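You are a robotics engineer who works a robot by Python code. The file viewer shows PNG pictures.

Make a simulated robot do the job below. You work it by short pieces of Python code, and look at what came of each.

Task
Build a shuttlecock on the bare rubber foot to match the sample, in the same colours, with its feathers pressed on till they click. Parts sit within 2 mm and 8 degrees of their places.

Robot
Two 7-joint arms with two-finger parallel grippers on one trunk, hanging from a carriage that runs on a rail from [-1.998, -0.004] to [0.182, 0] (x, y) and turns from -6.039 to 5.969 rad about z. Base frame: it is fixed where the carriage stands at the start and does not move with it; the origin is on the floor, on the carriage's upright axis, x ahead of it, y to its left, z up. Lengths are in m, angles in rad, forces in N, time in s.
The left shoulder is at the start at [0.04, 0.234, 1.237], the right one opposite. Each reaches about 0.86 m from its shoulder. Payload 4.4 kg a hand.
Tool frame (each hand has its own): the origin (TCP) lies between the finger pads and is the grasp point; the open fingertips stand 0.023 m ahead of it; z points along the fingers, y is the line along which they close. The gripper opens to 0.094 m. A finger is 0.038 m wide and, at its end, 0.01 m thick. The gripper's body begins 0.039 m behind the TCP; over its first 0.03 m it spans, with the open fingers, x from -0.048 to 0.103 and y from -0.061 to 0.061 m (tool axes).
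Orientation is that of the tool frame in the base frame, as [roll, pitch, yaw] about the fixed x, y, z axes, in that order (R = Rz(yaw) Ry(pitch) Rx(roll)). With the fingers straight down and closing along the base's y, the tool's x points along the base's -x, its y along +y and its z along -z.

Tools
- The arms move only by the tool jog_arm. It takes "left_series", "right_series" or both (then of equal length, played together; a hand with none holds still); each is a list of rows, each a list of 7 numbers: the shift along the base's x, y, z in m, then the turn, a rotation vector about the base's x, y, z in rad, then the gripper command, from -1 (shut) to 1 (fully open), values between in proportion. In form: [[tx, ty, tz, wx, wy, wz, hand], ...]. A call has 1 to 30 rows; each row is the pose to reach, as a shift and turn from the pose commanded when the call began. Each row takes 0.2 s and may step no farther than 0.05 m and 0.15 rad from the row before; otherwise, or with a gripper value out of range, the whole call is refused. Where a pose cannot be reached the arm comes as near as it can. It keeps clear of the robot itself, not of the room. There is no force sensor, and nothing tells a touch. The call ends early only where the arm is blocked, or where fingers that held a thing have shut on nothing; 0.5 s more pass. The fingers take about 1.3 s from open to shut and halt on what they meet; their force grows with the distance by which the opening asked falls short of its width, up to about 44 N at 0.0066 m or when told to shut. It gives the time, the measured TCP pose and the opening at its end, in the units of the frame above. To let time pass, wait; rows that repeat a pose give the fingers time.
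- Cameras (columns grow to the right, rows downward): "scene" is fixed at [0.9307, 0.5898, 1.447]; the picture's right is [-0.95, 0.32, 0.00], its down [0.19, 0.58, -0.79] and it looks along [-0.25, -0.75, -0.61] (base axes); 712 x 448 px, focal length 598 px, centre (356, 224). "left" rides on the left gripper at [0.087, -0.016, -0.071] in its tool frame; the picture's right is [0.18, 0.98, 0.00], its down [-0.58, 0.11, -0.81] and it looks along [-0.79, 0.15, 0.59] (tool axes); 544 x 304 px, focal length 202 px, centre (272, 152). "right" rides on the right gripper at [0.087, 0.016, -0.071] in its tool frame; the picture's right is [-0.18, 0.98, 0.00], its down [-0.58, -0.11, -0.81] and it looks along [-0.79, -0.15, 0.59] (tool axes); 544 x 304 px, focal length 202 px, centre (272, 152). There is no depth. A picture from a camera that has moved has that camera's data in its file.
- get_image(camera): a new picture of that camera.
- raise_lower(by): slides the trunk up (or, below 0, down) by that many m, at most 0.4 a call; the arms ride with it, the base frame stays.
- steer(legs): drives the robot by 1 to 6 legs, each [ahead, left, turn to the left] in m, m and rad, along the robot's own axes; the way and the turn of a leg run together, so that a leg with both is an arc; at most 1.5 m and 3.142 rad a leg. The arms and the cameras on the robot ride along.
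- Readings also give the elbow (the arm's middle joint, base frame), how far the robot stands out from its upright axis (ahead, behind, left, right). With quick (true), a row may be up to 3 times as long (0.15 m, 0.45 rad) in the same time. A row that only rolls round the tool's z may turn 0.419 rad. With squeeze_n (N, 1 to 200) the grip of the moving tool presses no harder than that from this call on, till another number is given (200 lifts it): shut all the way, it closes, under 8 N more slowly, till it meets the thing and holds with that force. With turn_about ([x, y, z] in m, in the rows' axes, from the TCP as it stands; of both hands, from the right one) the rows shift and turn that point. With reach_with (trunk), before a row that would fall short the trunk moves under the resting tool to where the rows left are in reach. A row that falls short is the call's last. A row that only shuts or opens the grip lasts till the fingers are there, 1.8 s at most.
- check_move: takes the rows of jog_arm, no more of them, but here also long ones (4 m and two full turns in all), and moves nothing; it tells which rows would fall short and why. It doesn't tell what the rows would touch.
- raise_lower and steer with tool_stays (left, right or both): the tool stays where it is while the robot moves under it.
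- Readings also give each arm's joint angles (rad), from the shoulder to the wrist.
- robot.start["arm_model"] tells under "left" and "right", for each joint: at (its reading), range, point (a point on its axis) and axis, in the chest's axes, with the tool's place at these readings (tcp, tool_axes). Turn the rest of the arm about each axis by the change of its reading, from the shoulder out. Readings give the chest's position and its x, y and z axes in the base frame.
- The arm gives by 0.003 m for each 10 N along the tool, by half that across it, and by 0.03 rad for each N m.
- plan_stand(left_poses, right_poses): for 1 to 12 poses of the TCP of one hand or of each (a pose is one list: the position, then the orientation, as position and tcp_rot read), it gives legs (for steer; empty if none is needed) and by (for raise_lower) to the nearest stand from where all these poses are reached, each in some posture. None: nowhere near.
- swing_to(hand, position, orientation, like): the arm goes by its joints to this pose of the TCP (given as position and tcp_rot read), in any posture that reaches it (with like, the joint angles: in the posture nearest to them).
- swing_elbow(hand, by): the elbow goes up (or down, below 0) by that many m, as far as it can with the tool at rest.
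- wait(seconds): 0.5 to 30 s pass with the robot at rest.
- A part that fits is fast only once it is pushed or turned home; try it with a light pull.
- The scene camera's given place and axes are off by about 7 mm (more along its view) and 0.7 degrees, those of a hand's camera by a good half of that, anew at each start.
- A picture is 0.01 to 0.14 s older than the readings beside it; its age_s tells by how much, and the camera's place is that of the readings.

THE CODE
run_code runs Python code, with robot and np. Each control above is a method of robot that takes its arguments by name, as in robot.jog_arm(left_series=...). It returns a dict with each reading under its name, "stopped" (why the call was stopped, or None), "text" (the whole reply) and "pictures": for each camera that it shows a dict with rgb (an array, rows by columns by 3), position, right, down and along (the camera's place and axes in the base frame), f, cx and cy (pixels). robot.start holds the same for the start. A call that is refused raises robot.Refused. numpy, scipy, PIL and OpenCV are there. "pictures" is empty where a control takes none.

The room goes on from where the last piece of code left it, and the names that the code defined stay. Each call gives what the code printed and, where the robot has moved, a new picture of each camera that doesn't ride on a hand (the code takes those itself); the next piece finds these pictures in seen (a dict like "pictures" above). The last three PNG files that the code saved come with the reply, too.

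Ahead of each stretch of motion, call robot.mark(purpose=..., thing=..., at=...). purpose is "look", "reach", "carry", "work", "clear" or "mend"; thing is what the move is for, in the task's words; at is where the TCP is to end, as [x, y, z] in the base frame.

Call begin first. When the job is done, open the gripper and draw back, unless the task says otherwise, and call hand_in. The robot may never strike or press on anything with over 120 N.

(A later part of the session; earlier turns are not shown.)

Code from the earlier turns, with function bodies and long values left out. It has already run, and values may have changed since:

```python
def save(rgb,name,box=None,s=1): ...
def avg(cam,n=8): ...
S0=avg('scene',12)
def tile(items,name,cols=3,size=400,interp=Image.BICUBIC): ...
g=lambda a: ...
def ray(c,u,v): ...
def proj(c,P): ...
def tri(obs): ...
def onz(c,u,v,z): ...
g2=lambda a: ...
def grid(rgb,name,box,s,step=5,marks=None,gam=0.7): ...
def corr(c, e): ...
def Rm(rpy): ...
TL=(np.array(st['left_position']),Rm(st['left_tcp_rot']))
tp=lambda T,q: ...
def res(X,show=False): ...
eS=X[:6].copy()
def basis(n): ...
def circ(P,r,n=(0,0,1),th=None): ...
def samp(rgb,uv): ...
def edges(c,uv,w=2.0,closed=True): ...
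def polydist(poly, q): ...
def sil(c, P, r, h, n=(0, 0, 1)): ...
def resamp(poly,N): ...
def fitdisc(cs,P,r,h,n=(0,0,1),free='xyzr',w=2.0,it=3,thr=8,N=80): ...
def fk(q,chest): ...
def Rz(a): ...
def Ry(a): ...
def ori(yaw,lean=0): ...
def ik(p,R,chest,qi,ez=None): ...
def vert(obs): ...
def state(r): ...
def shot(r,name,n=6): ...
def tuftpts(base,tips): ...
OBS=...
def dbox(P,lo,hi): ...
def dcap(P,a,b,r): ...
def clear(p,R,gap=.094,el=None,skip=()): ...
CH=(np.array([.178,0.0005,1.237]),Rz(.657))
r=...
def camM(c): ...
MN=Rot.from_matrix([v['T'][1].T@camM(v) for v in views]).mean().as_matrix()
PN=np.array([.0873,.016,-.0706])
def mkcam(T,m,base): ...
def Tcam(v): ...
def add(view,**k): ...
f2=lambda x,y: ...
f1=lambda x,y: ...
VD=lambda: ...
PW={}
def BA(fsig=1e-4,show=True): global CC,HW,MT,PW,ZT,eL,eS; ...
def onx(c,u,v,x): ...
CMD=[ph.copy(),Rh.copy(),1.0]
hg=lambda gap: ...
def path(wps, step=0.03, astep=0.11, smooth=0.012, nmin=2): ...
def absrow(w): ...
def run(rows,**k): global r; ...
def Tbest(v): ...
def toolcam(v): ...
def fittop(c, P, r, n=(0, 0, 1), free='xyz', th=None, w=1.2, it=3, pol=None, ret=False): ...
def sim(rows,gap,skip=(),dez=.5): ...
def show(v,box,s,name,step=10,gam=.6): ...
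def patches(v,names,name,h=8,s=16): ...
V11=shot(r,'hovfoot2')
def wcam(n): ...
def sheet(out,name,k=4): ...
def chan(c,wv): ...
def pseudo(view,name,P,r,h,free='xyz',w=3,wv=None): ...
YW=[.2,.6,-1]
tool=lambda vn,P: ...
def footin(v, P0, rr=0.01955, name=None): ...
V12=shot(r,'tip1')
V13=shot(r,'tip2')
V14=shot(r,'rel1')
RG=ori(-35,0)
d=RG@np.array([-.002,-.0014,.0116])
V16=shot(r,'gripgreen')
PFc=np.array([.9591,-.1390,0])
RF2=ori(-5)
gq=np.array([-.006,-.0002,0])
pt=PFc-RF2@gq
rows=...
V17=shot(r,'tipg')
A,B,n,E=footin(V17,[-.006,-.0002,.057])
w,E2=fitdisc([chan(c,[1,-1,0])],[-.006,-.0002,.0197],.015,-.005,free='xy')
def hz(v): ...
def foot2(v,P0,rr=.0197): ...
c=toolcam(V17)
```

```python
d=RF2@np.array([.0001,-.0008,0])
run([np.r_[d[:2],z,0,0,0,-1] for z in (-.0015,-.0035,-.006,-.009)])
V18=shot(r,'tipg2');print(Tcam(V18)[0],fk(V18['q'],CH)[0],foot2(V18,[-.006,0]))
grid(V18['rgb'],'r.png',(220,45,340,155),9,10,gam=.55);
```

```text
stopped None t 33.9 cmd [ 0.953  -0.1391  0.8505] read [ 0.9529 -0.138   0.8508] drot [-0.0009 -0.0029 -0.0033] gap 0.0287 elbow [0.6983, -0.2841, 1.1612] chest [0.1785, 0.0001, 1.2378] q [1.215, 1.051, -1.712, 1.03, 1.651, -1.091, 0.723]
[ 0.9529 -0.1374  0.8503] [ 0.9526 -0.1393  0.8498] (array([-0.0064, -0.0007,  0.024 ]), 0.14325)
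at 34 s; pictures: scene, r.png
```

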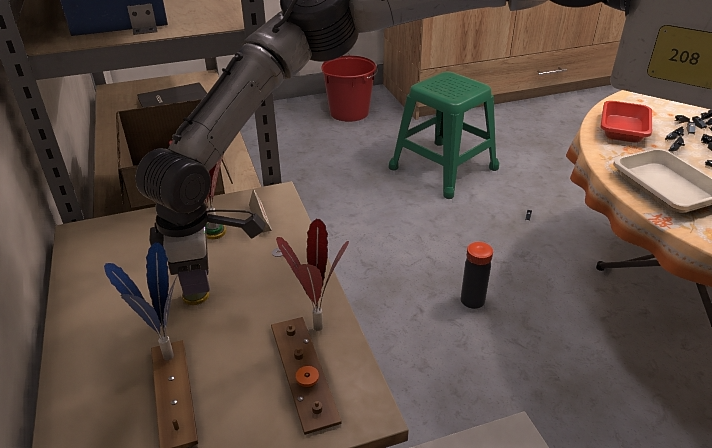

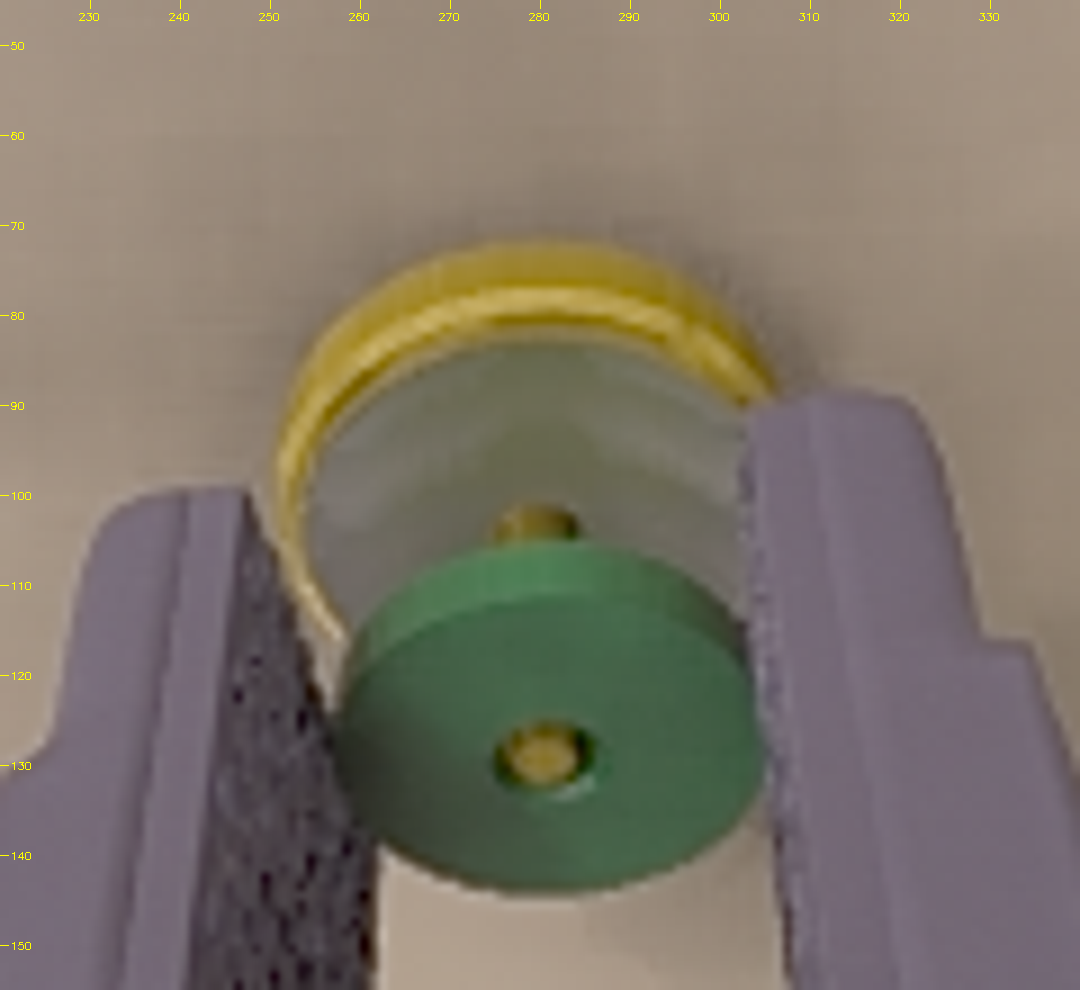

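```python
d=RF2@np.array([-.0003,-.0002,.0167])
run(path([(CMD[0]+d,RF2,-1)],step=.008))
robot.mark(purpose='clear',thing='green disc',at=CMD[0].tolist())
run([[0,0,0,0,0,0,hg(.036)]],squeeze_n=200)
V19=shot(r,'rel2');print(Tcam(V19)[0],fk(V19['q'],CH)[0],foot2(V19,[-.006,0]))
grid(V19['rgb'],'r.png',(220,70,340,180),9,10,gam=.55);
PS=PW['small'];print(PS)
RS=ori(0);pS=np.array([PS[0]+.001,PS[1],.8232])
rows=path([(CMD[0]+[0,0,.04],RF2,CMD[2]),([pS[0]+.02,pS[1]+.009,.868],RS,hg(.032)),(pS+[0,0,.022],RS,hg(.031)),(pS+[0,0,.009],RS,hg(.031))],step=.03,smooth=.009)
sim(rows,.036,dez=.5)
```

```text
stopped None t 35.0 cmd [ 0.9533 -0.1393  0.8338] read [ 0.9544 -0.1377  0.8336] drot [-0.0009 -0.0029 -0.0033] gap 0.0287 elbow [0.6981, -0.279, 1.1514] chest [0.1785, 0.0001, 1.2378] q [1.178, 1.023, -1.703, 0.984, 1.662, -1.065, 0.7]
stopped None t 35.8 cmd [ 0.9533 -0.1393  0.8338] read [ 0.9544 -0.1376  0.8336] drot [ 0.0013 -0.0031 -0.0033] gap 0.0357 elbow [0.6981, -0.279, 1.1514] chest [0.1785, 0.0001, 1.2378] q [1.178, 1.023, -1.703, 0.984, 1.662, -1.065, 0.702]
[ 0.9537 -0.1378  0.8323] [ 0.9526 -0.1385  0.8323] (array([-0.0062, -0.0006,  0.024 ]), 0.15324)
[ 0.8156 -0.2015  0.7992]
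[ 0.9532 -0.1393  0.8496] 0.0 [ 0.6995 -0.2832  1.1593] [ 1.22  1.05 -1.72  1.02  1.66 -1.09  0.71] (0.026, 'blue/body')
[ 0.9475 -0.1419  0.8718] 0.0 [ 0.6956 -0.2994  1.1704] [ 1.25  1.1  -1.7   1.11  1.63 -1.13  0.75] (0.028, 'blue/body')
[ 0.9229 -0.1531  0.8723] 0.0 [ 0.6827 -0.328   1.1708] [ 1.19  1.18 -1.62  1.25  1.56 -1.14  0.8 ] (0.036, 'sample/body')
[ 0.8967 -0.1651  0.871 ] 0.0 [ 0.668  -0.3541  1.1703] [ 1.09  1.25 -1.52  1.38  1.5  -1.14  0.84] (0.024, 'sample/body')
[ 0.8706 -0.177   0.8697] 0.0 [ 0.6523 -0.3775  1.1697] [ 0.95  1.32 -1.39  1.49  1.44 -1.14  0.87] (0.025, 'sample/body')
[ 0.8446 -0.1888  0.8678] 0.0 [ 0.6358 -0.3984  1.1691] [ 0.75  1.37 -1.19  1.6   1.4  -1.15  0.9 ] (0.016, 'sample/body')
[ 0.8241 -0.1981  0.8533] 0.0 [ 0.6233 -0.4105  1.1619] [ 0.51  1.38 -0.98  1.65  1.35 -1.12  0.92] (0.025, 'sample/body')
[ 0.8174 -0.2011  0.839 ] 0.0 [ 0.6198 -0.4118  1.1542] [ 0.42  1.37 -0.92  1.65  1.32 -1.1   0.92] (0.024, 'sample/wrist')
[ 0.8166 -0.2015  0.8322] 0.0 [ 0.6198 -0.4106  1.1506] [ 0.42  1.36 -0.93  1.64  1.32 -1.09  0.92] (0.024, 'sample/wrist')
at 36 s; pictures: scene, r.png
```

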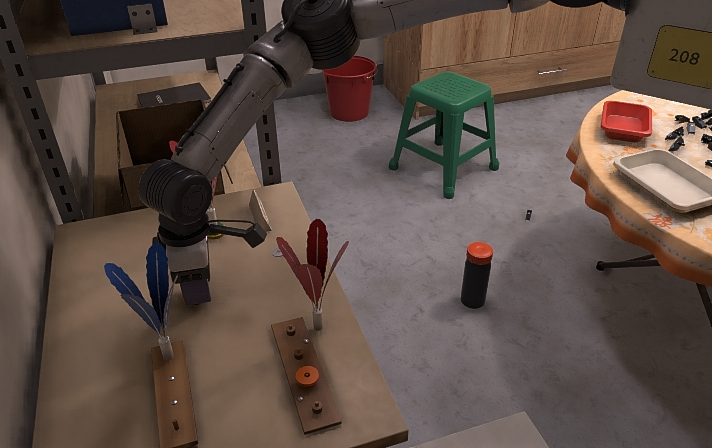

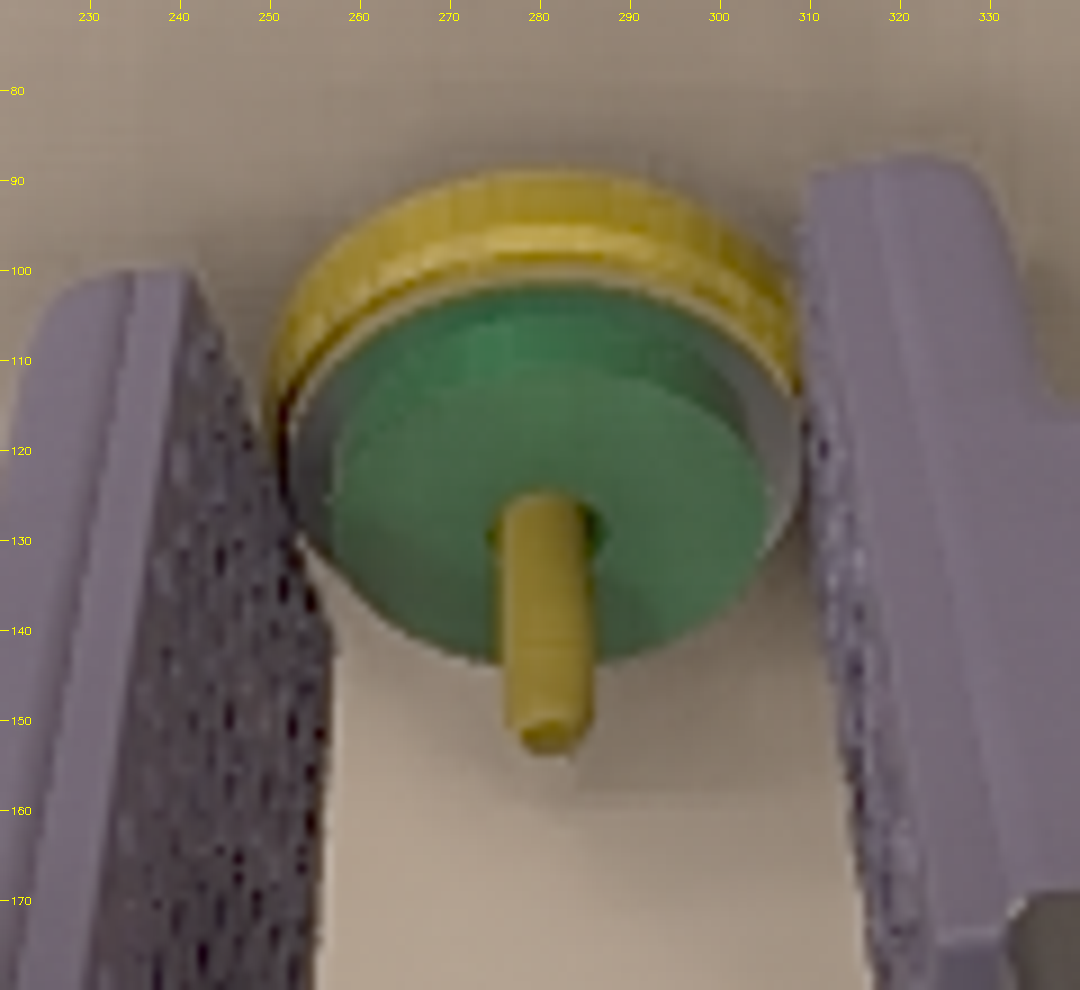

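```python
rows=path([(CMD[0]+[0,0,.034],RF2,CMD[2]),([.865,-.162,.866],RS,hg(.033)),(pS+[0.002,0.002,.026],RS,hg(.031)),(pS+[0,0,.009],RS,hg(.031))],step=.028,smooth=.009)
print(min(clear(*absrow(w),.036) for w in rows),robot.check_move(right_series=rows.tolist())['text'])
robot.mark(purpose='reach',thing='small steel washer',at=pS.tolist())
run(rows)
V20=shot(r,'hovsmall');print(Tcam(V20)[0],fk(V20['q'],CH)[0],hz(V20))
c=toolcam(V20)
w,E=fitdisc([c],[.001,0,hz(V20)-.8001],.011,-.0015,free='xy',w=3.5);print(w)
w2,E=fitdisc([c],[w['x'],w['y'],w['z']],.011,-.0015,free='xyrh');print(w2)
grid(V20['rgb'],'r.png',(230,75,330,150),12,10,E,gam=.55);
save(g(V20['rgb']),'l.png',None,2.4)
```

```text
(0.024, 'sample/wrist') every row is in reach
stopped None t 38.1 cmd [ 0.8166 -0.2015  0.8322] read [ 0.817  -0.2015  0.833 ] drot [-0.0004 -0.003  -0.0026] gap 0.0323 elbow [0.6453, -0.3987, 1.1928] chest [0.1785, 0.0, 1.2383] q [1.141, 1.391, -1.794, 1.639, 1.424, -0.93, 0.965]
[ 0.8171 -0.201   0.8323] [ 0.8164 -0.2009  0.8312] 0.8324306877317232
{'x': 0.00194, 'y': -0.00089, 'z': 0.03233, 'r': 0.011, 'h': -0.0015, 'a': 0.0, 'b': 0.0, 'rms': 0.0978}
{'x': 0.00186, 'y': -0.0009, 'z': 0.03233, 'r': 0.01099, 'h': -0.00167, 'a': 0.0, 'b': 0.0, 'rms': 0.0767}
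at 38 s; pictures: scene, r.png, l.png
```

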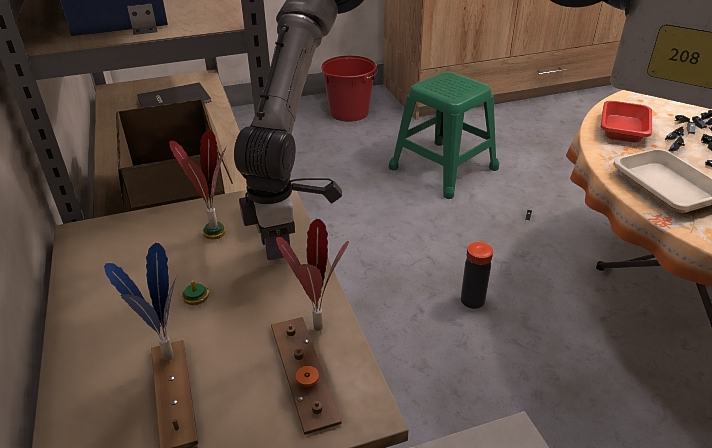

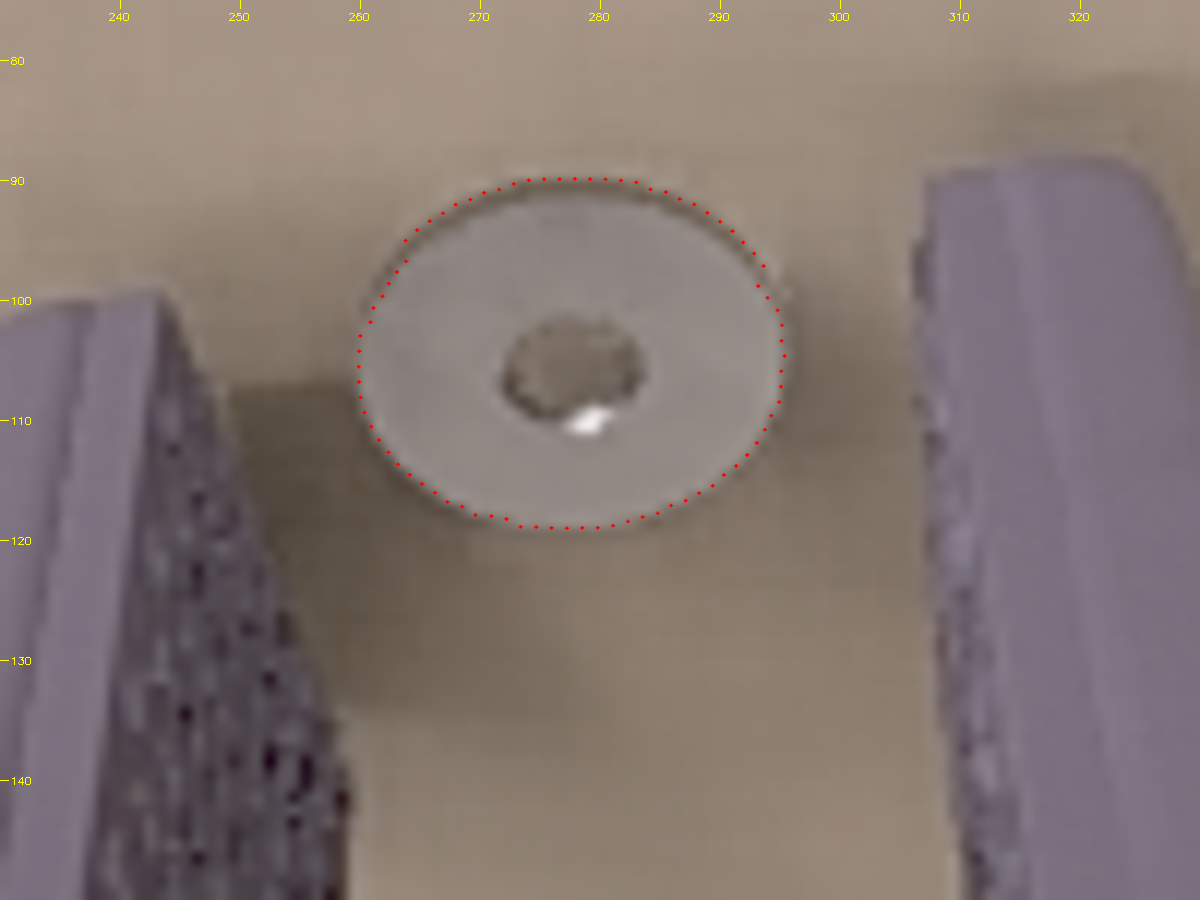

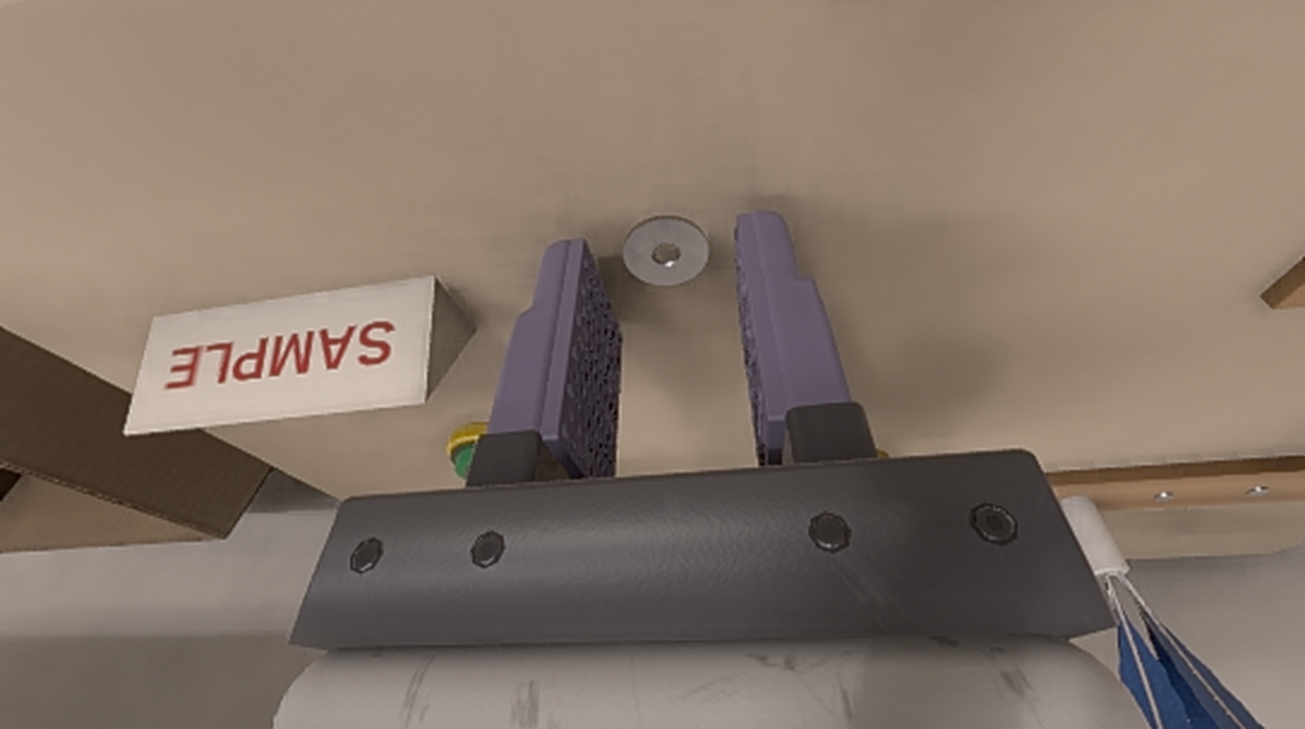

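```python
d=RS@np.array([.0008,-.0007,.0107])
rows=path([(CMD[0]+d,RS,CMD[2])],step=.008)
rows=np.vstack([rows,np.r_[rows[-1,:6],-1]])
run(rows,squeeze_n=8)
V21=shot(r,'gripsmall');print(Tcam(V21)[0],fk(V21['q'],CH)[0],hz(V21))
c=toolcam(V21)
w,E=fitdisc([c],[.001,0,.0231],.011,-.0015,free='xy',w=3.5);print(w)
grid(V21['rgb'],'r.png',(230,80,330,155),12,10,gam=.55);
```

```text
stopped None t 40.7 cmd [ 0.8158 -0.2022  0.8215] read [ 0.8169 -0.2025  0.8226] drot [-0.0006  0.     -0.0036] gap 0.021 elbow [0.6429, -0.3953, 1.1881] chest [0.1787, 0.0, 1.2383] q [1.122, 1.377, -1.798, 1.62, 1.428, -0.911, 0.963]
[ 0.8171 -0.2011  0.8218] [ 0.8151 -0.2019  0.8214] 0.8222013509242808
{'x': 0.00103, 'y': -0.00021, 'z': 0.0231, 'r': 0.011, 'h': -0.0015, 'a': 0.0, 'b': 0.0, 'rms': 0.19938}
at 41 s; pictures: scene, r.png
```

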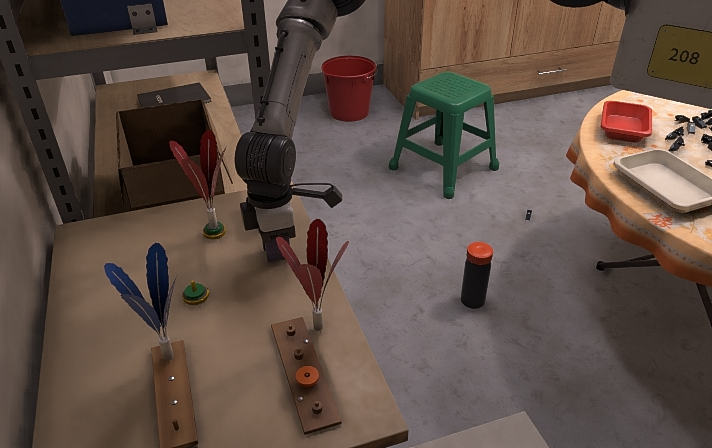

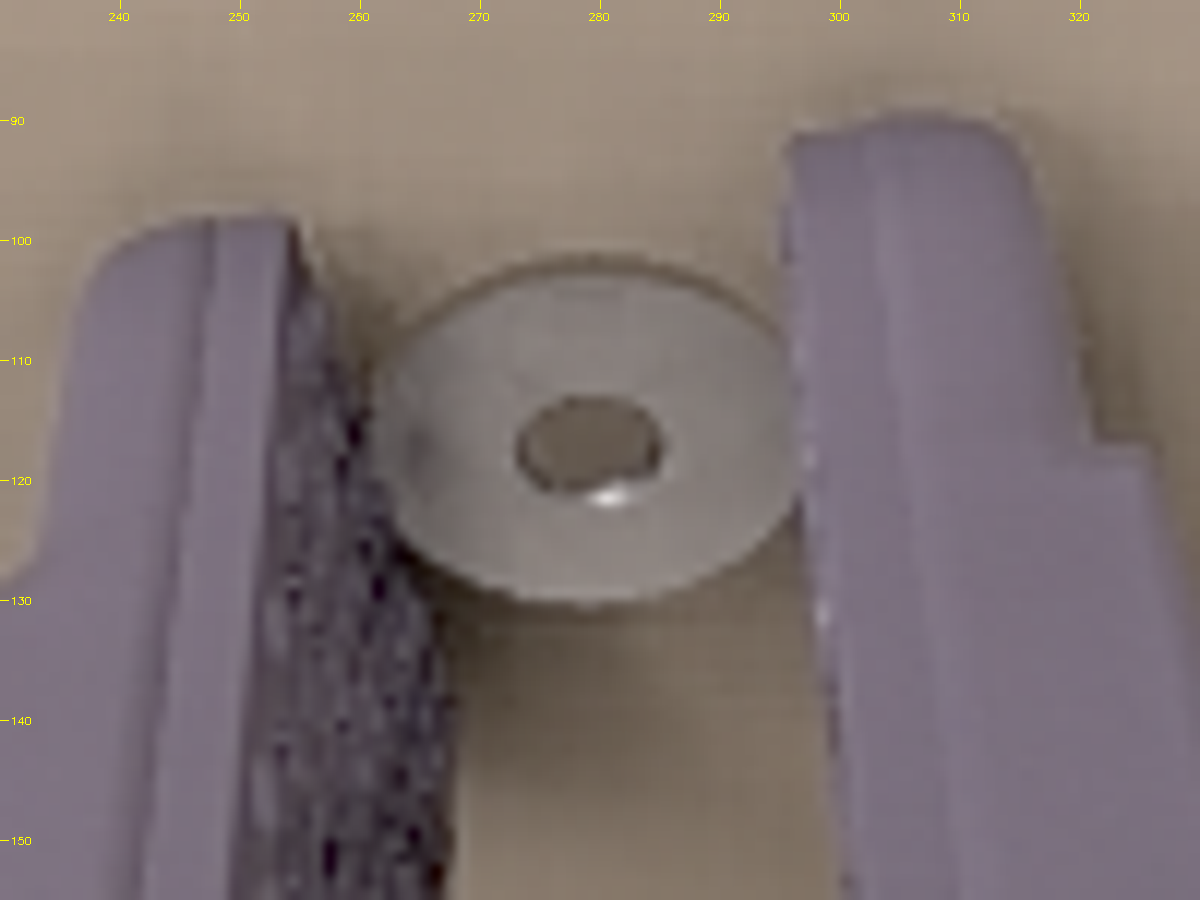

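```python
PFc=np.array([.9592,-.1396,0]);sq=np.array([.0011,-.0002,0])
pt=PFc-RS@sq;pt[2]=.8595
rows=path([(CMD[0]+[0,0,.02],RS,-1),([.865,-.162,.852],RS,-1),([.915,-.146,.864],RS,-1),(pt+[-.004,0,.005],RS,-1),(pt,RS,-1)],step=.019,smooth=.008)
print(min(clear(*absrow(w),.022) for w in rows))
robot.mark(purpose='carry',thing='small steel washer',at=[pt[0],pt[1],.839])
run(rows)
V22=shot(r,'tips');print(Tcam(V22)[0],fk(V22['q'],CH)[0],hz(V22),foot2(V22,[.001,0]))
c=toolcam(V22)
w,E=fitdisc([c],[.001,0,.0231],.011,-.0015,free='xy',w=1.5);print(w)
grid(V22['rgb'],'r.png',(220,35,340,145),9,10,gam=.55);
```

```text
(0.021, 'blue/body')
stopped None t 43.6 cmd [ 0.9603 -0.1394  0.8595] read [ 0.9601 -0.139   0.8596] drot [-0.0006  0.     -0.0036] gap 0.021 elbow [0.7012, -0.2805, 1.1611] chest [0.1793, 0.0, 1.2376] q [1.229, 1.042, -1.702, 0.998, 1.66, -1.119, 0.609]
[ 0.9611 -0.1374  0.8586] [ 0.9604 -0.1395  0.8594] 0.8594547236972222 (array([ 0.0013, -0.0002,  0.024 ]), 0.20345)
{'x': 0.0011, 'y': -9e-05, 'z': 0.0231, 'r': 0.011, 'h': -0.0015, 'a': 0.0, 'b': 0.0, 'rms': 0.24784}
at 44 s; pictures: scene, r.png
```

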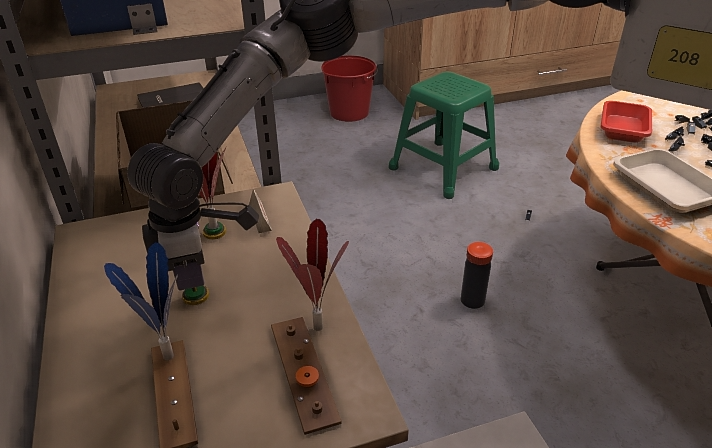

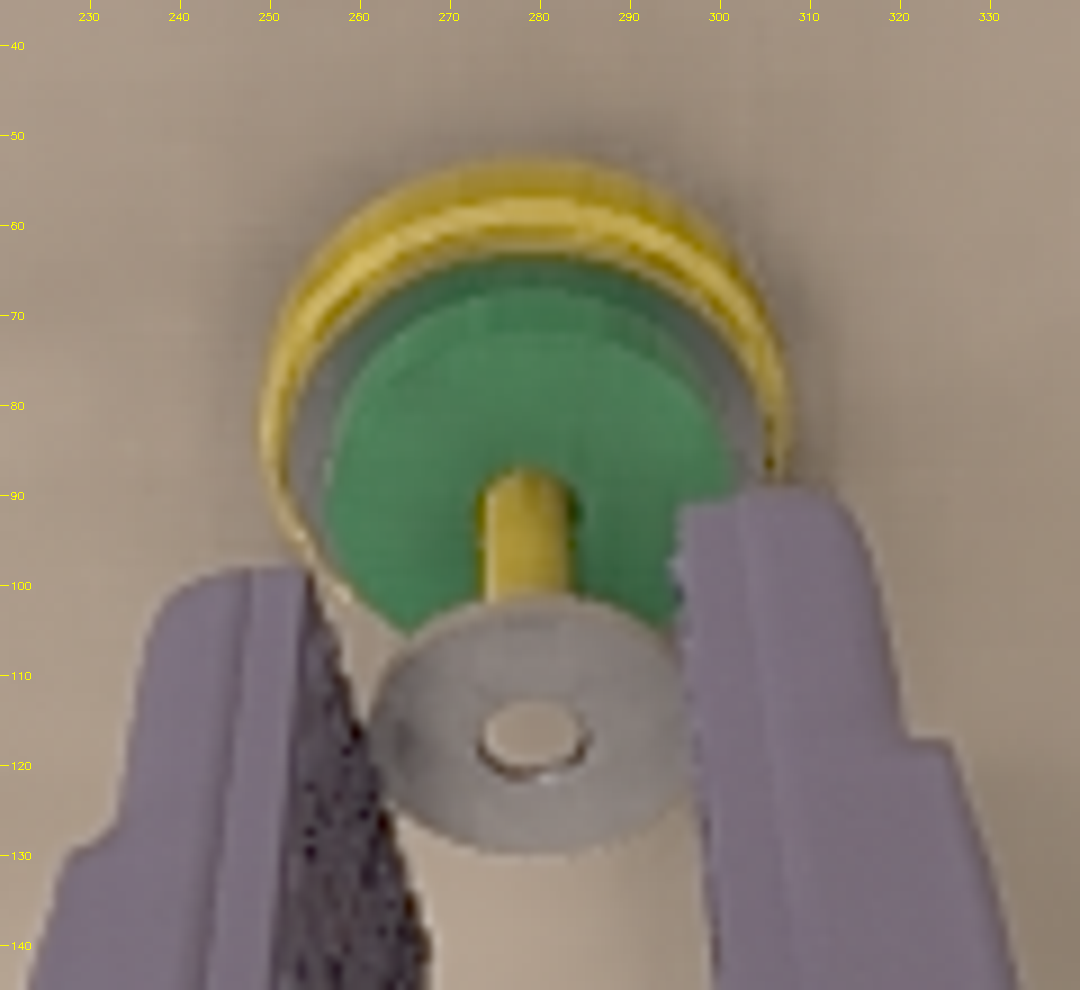

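```python
run([[0,0,z,0,0,0,-1] for z in (-.003,-.006,-.010,-.015,-.019,-.0206)])
V23=shot(r,'downs');print(Tcam(V23)[0],fk(V23['q'],CH)[0],hz(V23),foot2(V23,[.001,0]))
grid(V23['rgb'],'r.png',(220,55,340,165),9,10,gam=.55);
save(g(V23['rgb']),'l.png',None,2.4)
S23=avg('scene',6)
cS=corr(S23,eS);T=Tbest(V23)
grid(S23['rgb'],'a.png',(115,150,285,320),6.5,10,[proj(cS,[tp(T,PN+MT[:3])]),proj(cS,[tp(T,[0,0,-.162])]),proj(cS,[tp(T,[x,y,z]) for x in(-.048,) for y in(-.02,.02) for z in(-.055,-.1)]),proj(cS,[tp(T,[x,y,z]) for x in(-.03,.03) for y in(.052,) for z in(-.039,-.11)])],gam=.5);
```

```text
stopped None t 45.2 cmd [ 0.9603 -0.1394  0.8389] read [ 0.9605 -0.139   0.839 ] drot [-0.0006  0.     -0.0036] gap 0.021 elbow [0.7014, -0.2734, 1.15] chest [0.1793, 0.0, 1.2376] q [1.185, 1.011, -1.693, 0.946, 1.672, -1.089, 0.585]
[ 0.9612 -0.1372  0.8381] [ 0.9596 -0.1397  0.8382] 0.8386985515640509 (array([0.0012, 0.0001, 0.024 ]), 0.05114)
at 45 s; pictures: scene, r.png, l.png, a.png
```

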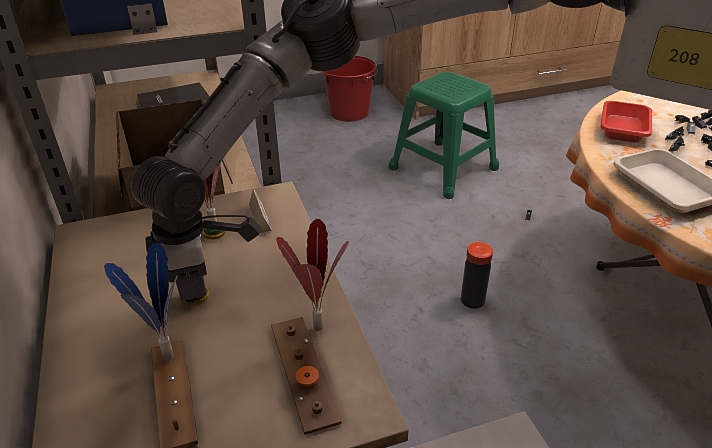

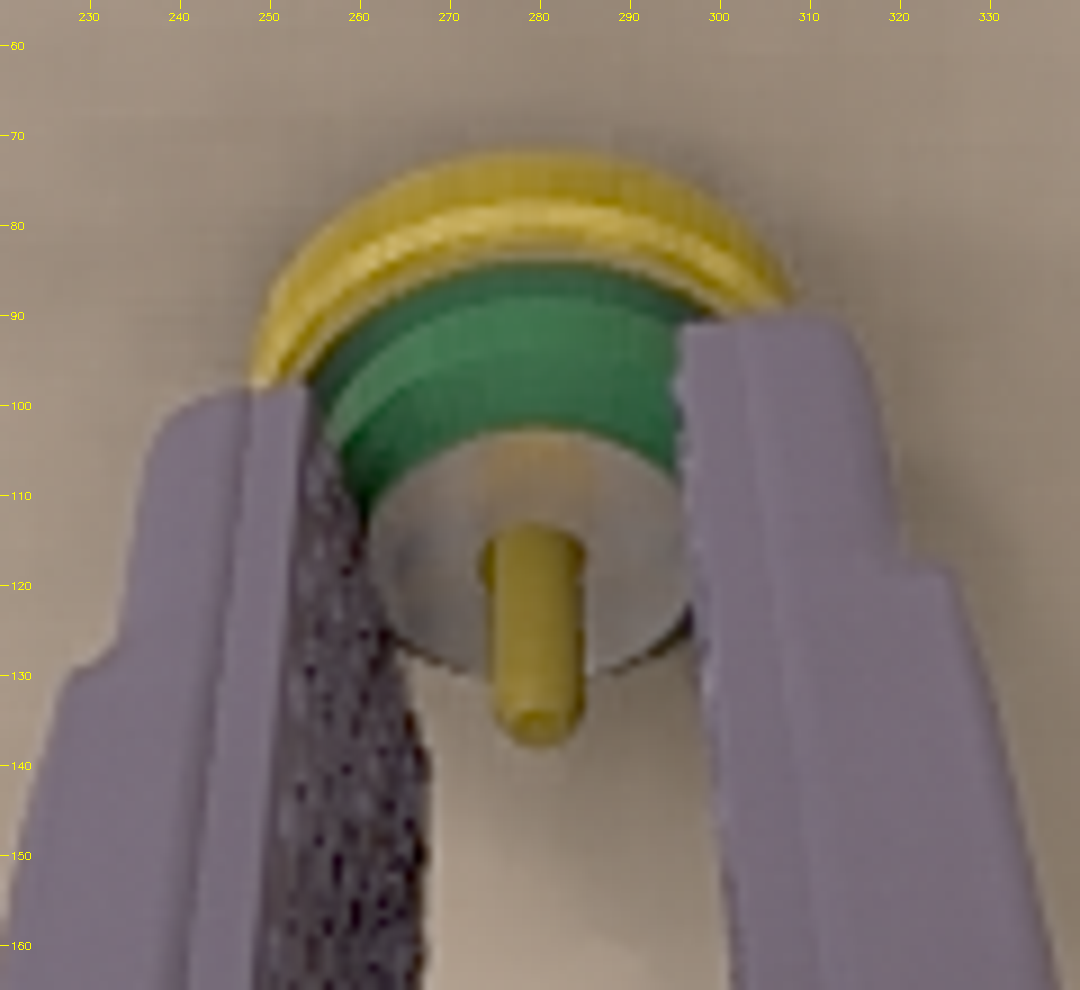

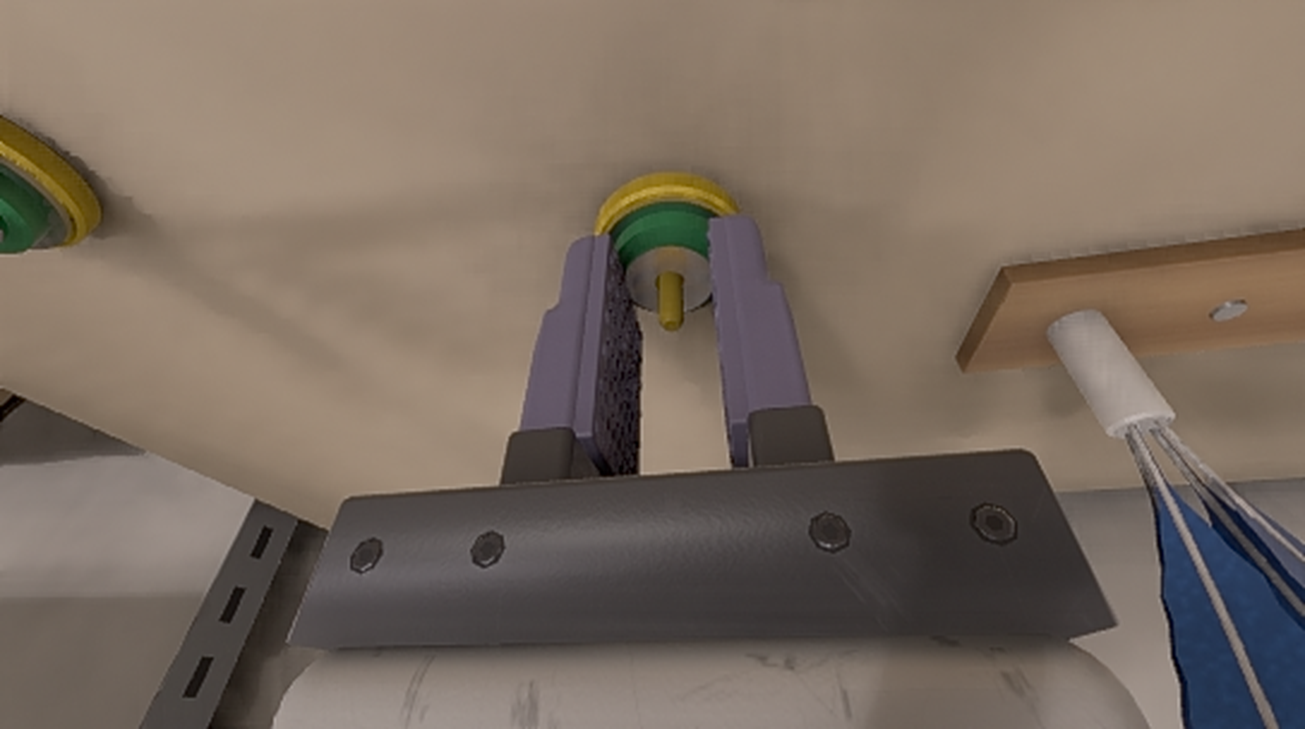

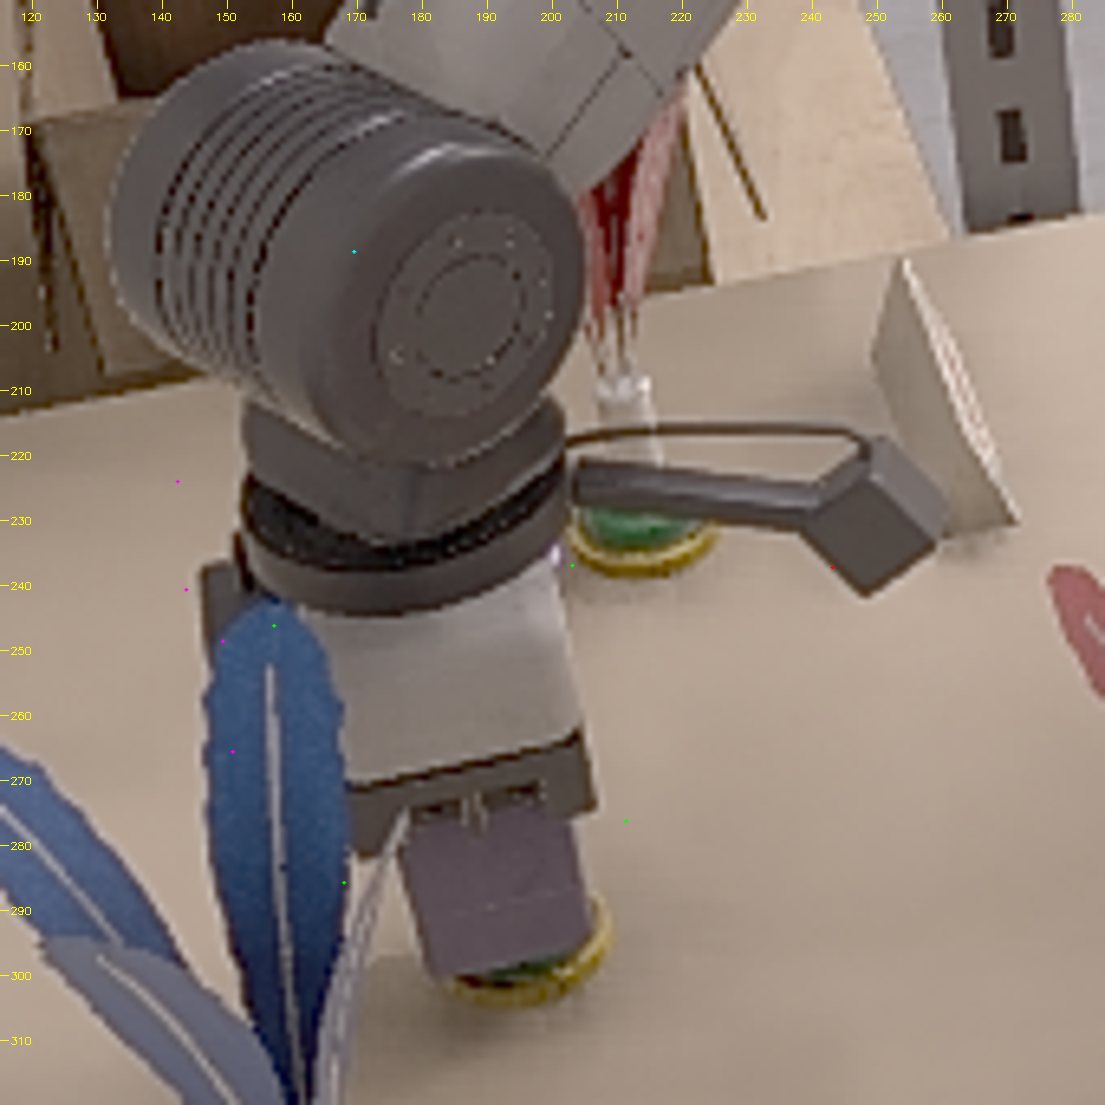

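```python
robot.mark(purpose='clear',thing='small steel washer',at=CMD[0].tolist())
run([[0,0,0,0,0,0,hg(.03)]],squeeze_n=200)
V24=shot(r,'rel3')
def ontool(c,T,u,v,ax,val):
    o,d=ray(c,u,v);o=T[1].T@(o-T[0]);d=T[1].T@d;return o+d*(val-o[ax])/d[ax]
cS=corr(S0,eS)
print('box',[ontool(cS,TL,*uv,0,-.048) for uv in [(538,166),(556,183),(545,133),(564.5,148)]])
print('sign top',onx(cS,254.3,189.5,.826))
for vn in ('hovbig','atbig','S'):
    print(vn,fitdisc([wcam(vn)],[.7978,-.0144,.8335],.0075,.035,free='xyr',w=2.5,N=200)[0])
tb,E=fitdisc([wcam(n) for n in ('hovbig','atbig','S')],[.7978,-.0144,.8335],.0075,.035,free='xyzrh',w=2.5,N=200);print(tb)
c=wcam('hovbig')
grid(c['rgb'],'r.png',(0,50,200,304),4,10,[proj(c,OBS['red']),E[0]]);
grid(S0['rgb'],'a.png',(265,210,360,340),8,10,[proj(cS,OBS['red'])]);
grid(V24['rgb'],'l.png',(220,55,340,165),7,10,gam=.55);
```

```text
stopped None t 46.3 cmd [ 0.9603 -0.1394  0.8389] read [ 0.9604 -0.1389  0.8389] drot [-0.0006  0.     -0.0036] gap 0.0302 elbow [0.7014, -0.2734, 1.15] chest [0.1793, 0.0, 1.2376] q [1.185, 1.011, -1.693, 0.946, 1.672, -1.089, 0.585]
box [array([-0.048 , -0.0128, -0.0481]), array([-0.048 ,  0.0157, -0.0474]), array([-0.048 , -0.0124, -0.0818]), array([-0.048 ,  0.0164, -0.0825])]
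sign top [ 0.826  -0.3291  0.8491]
hovbig {'x': 0.79857, 'y': -0.01522, 'z': 0.8335, 'r': 0.00704, 'h': 0.035, 'a': 0.0, 'b': 0.0, 'rms': 0.15868}
atbig {'x': 0.79831, 'y': -0.01526, 'z': 0.8335, 'r': 0.00702, 'h': 0.035, 'a': 0.0, 'b': 0.0, 'rms': 0.14992}
S {'x': 0.79827, 'y': -0.01335, 'z': 0.8335, 'r': 0.00626, 'h': 0.035, 'a': 0.0, 'b': 0.0, 'rms': 0.17532}
{'x': 0.79772, 'y': -0.01418, 'z': 0.83355, 'r': 0.00697, 'h': 0.03449, 'a': 0.0, 'b': 0.0, 'rms': 0.24933}
at 46 s; pictures: scene, r.png, a.png, l.png
```

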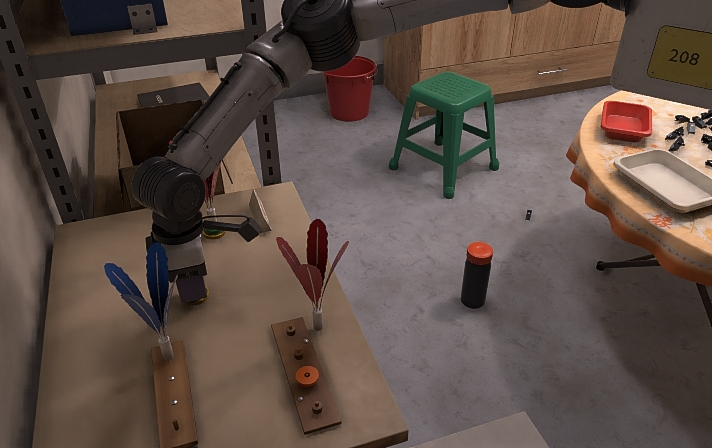

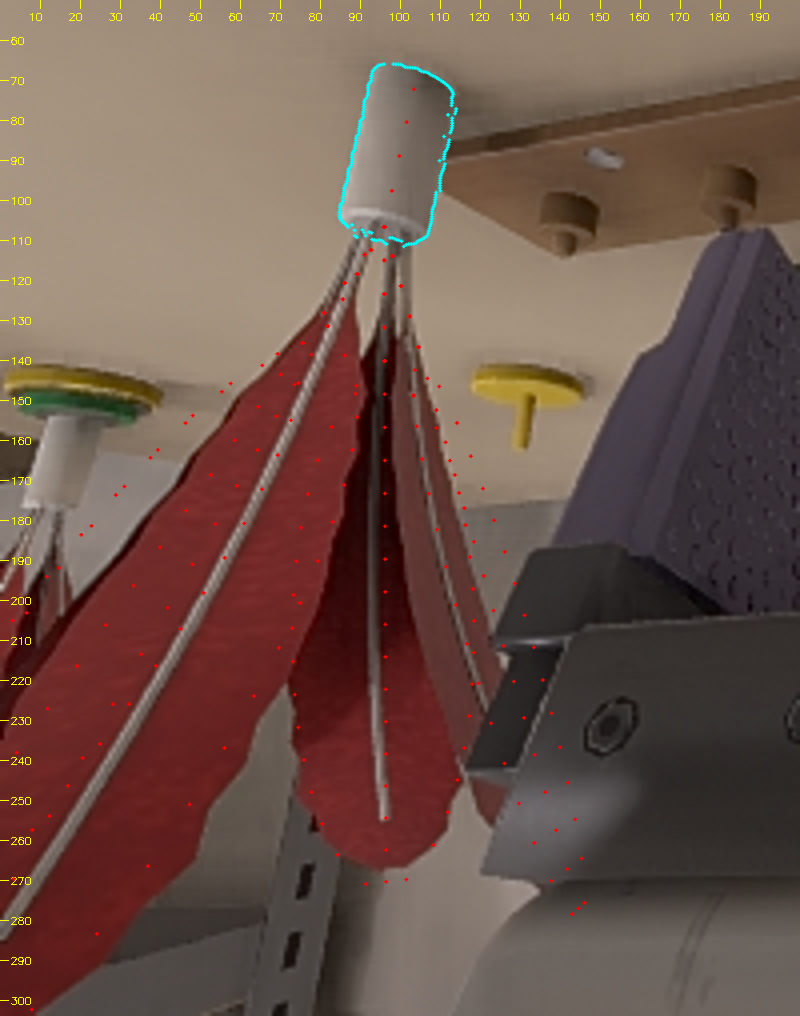

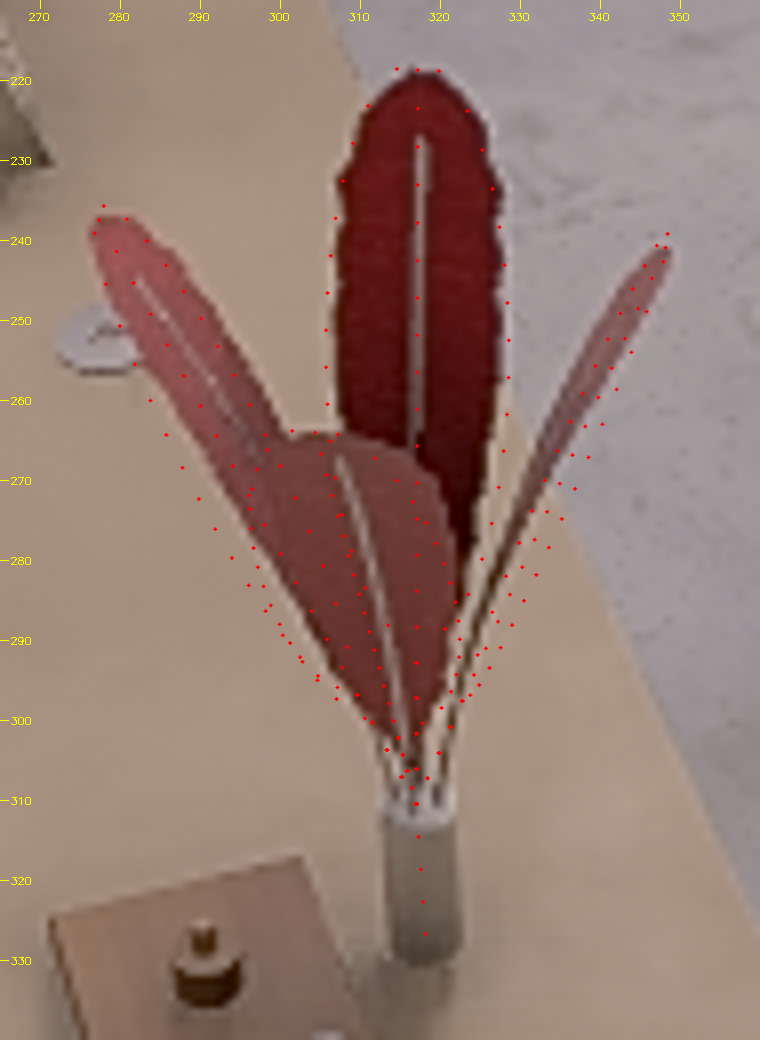

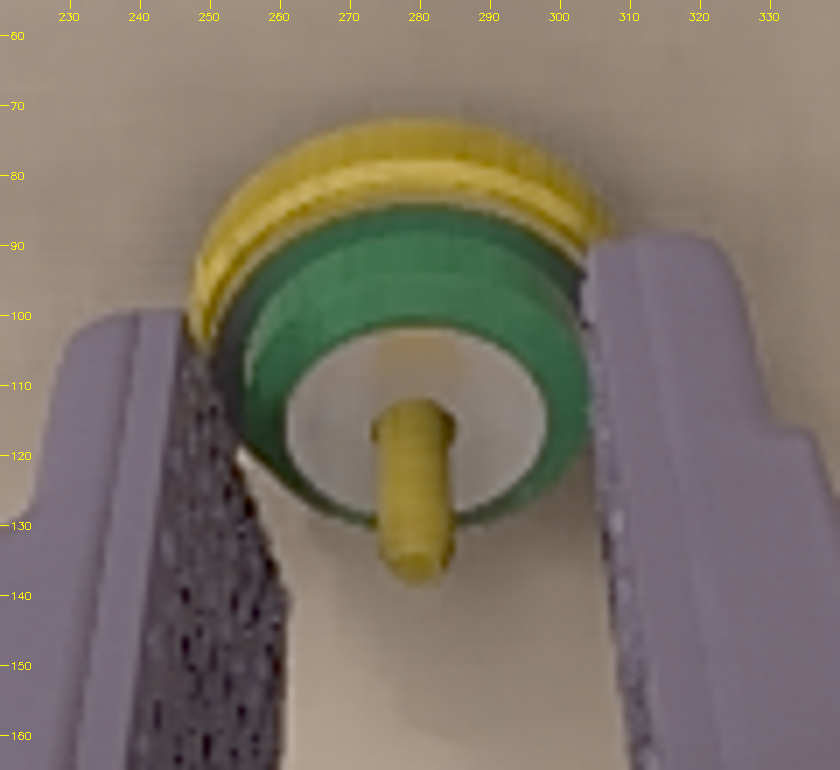

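```python
def clear(p,R,gap=.094,el=None,skip=()):
    best=(9,'')
    for n,W in OBS.items():
        if n in skip: continue
        P=(W-p)@R
        D=dict(f1=dbox(P,[-.019,gap/2,-.045],[.019,gap/2+.014,.024]),f2=dbox(P,[-.019,-gap/2-.014,-.045],[.019,-gap/2,.024]),
          body=dbox(P,[-.027,-.051,-.1],[.027,.051,-.039]),box=dbox(P,[-.048,-.016,-.083],[0,.016,-.047]),cam=dbox((P-PN)@MN,[-.0125,-.0125,-.026],[.0125,.0125,0]),
          stalk=dcap(P,[.03,.005,-.1],[.09,.016,-.082],.008),
          wrist=dcap(P,[0,0,-.162],[0,0,-.163],.056),ring=dcap(P,[0,0,-.1],[0,0,-.15],.037))
        if el is not None:
            D['fore']=dcap(W,p+R@[0,0,-.162],el,.045);D['elbow']=dcap(W,el,el,.085)
        for k,d in D.items():
            if d.min()<best[0]:best=(round(float(d.min()),4),n+'/'+k)
    return best
OBS['sign']=np.array([[x,y,z] for y in np.arange(-.355,-.26,.01) for x,z in ((.815,.8),(.82,.825),(.826,.85),(.836,.8))])
OBS['table']=np.array([[x,y,.7986] for x in np.arange(.739,1.0,.004) for y in np.arange(-.3,.1,.004)])
OBS['board']=np.array([[x,y,.8045] for x in np.arange(.8155,.864,.003) for y in np.arange(-.0375,.1,.003)]+[[.839,y,.819] for y in(-.014,.033)])
TB=np.array([.7978,-.0143,0])
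for yw in (22,27,32):
  for t in (16,18,20):
    R_=ori(yw,90-t);p_=TB-Rz(np.radians(yw))@[.012,0,0]+[0,0,.8305]
    print(yw,t,clear(p_,R_,.034,skip=('table','board')),clear(p_,R_,.034,skip=('red','board')),clear(p_,R_,.034,skip=('red','table')))
YT=26;RT=ori(YT,71);fw=Rz(np.radians(YT))@[1,0,0];pT=TB-fw*.012+[0,0,.831]
rows=path([(CMD[0]+[0,0,.03],RS,hg(.034)),([.86,-.15,.885],ori(6,22),hg(.036)),([.75,-.12,.875],ori(18,56),hg(.036)),(pT-fw*.062+[0,0,.016],RT,hg(.036)),(pT-fw*.035+[0,0,.005],RT,hg(.036))],step=.032,astep=.135)
sim(rows,.036,dez=.5)
print(robot.check_move(right_series=rows.tolist())['text'])
```

```text
22 16 (0.0127, 'red/f1') (0.007, 'table/f1') (0.0022, 'board/f2')
22 18 (0.0127, 'red/f1') (0.0064, 'table/f1') (0.0028, 'board/f2')
22 20 (0.0127, 'red/f1') (0.0058, 'table/f1') (0.0034, 'board/f2')
27 16 (0.0124, 'red/f1') (0.007, 'table/f1') (0.0012, 'board/f2')
27 18 (0.0124, 'red/f1') (0.0064, 'table/f2') (0.0006, 'board/f2')
27 20 (0.0124, 'red/f1') (0.0058, 'table/f1') (0.0011, 'board/f2')
32 16 (0.0121, 'red/f1') (0.007, 'table/f1') (0.0011, 'board/f2')
32 18 (0.0121, 'red/f1') (0.0064, 'table/f1') (0.0006, 'board/f2')
32 20 (0.0121, 'red/f1') (0.0058, 'table/f1') (0.0002, 'board/f2')
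[ 0.9594 -0.1395  0.8555] 0.0 [ 0.7    -0.2811  1.1583] [ 1.22  1.04 -1.69  1.    1.65 -1.11  0.61] (0.0259, 'blue/body')
[ 0.9415 -0.1414  0.8716] 0.0 [ 0.6874 -0.3165  1.1663] [ 1.18  1.14 -1.61  1.21  1.51 -1.09  0.73] (0.0368, 'blue/body')
[ 0.9108 -0.1446  0.8768] 0.0 [ 0.6663 -0.356   1.1679] [ 1.06  1.25 -1.47  1.46  1.29 -1.04  0.9 ] (0.0365, 'post/elbow')
[ 0.8799 -0.1478  0.8818] 0.0 [ 0.645  -0.3867  1.1682] [ 0.86  1.34 -1.3   1.66  1.08 -1.    1.05] (0.0386, 'post/elbow')
[ 0.8519 -0.1474  0.884 ] 0.0 [ 0.6264 -0.4083  1.166 ] [ 0.58  1.39 -1.05  1.83  0.85 -0.97  1.2 ] (0.047, 'red/body')
[ 0.8284 -0.1414  0.8821] 0.0 [ 0.6124 -0.4212  1.1602] [ 0.31  1.4  -0.84  1.94  0.61 -0.94  1.35] (0.04, 'red/body')
[ 0.8051 -0.135   0.88  ] 0.0 [ 0.6004 -0.4305  1.153 ] [ 0.08  1.39 -0.68  2.04  0.35 -0.93  1.49] (0.0351, 'red/body')
[ 0.7818 -0.1287  0.8779] 0.0 [ 0.5905 -0.4367  1.1447] [-0.06  1.37 -0.62  2.11  0.08 -0.95  1.63] (0.0436, 'red/body')
[ 0.7591 -0.1216  0.8755] 0.0 [ 0.5841 -0.4389  1.1356] [-0.12  1.35 -0.66  2.16 -0.18 -0.99  1.76] (0.0471, 'table/f2')
[ 0.7455 -0.1017  0.868 ] 0.0 [ 0.5935 -0.426   1.1235] [ 0.09  1.33 -0.95  2.16 -0.4  -1.05  1.88] (0.0408, 'table/f2')
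[ 0.7381 -0.0732  0.8571] 0.0 [ 0.6134 -0.3999  1.1104] [ 0.39  1.27 -1.32  2.11 -0.57 -1.12  1.99] (0.0312, 'table/f2')
[ 0.7372 -0.0476  0.846 ] 0.0 [ 0.6316 -0.3715  1.0991] [ 0.59  1.2  -1.57  2.05 -0.68 -1.19  2.08] (0.0214, 'table/f2')
[ 0.7492 -0.0382  0.839 ] 0.0 [ 0.6383 -0.3598  1.0953] [ 0.64  1.17 -1.62  1.99 -0.68 -1.17  2.1 ] (0.0146, 'table/f2')
[ 0.7556 -0.0349  0.836 ] 0.0 [ 0.6404 -0.3556  1.0939] [ 0.66  1.16 -1.63  1.97 -0.67 -1.16  2.11] (0.0116, 'table/f1')
every row is in reach
at 46 s; pictures: scene
```

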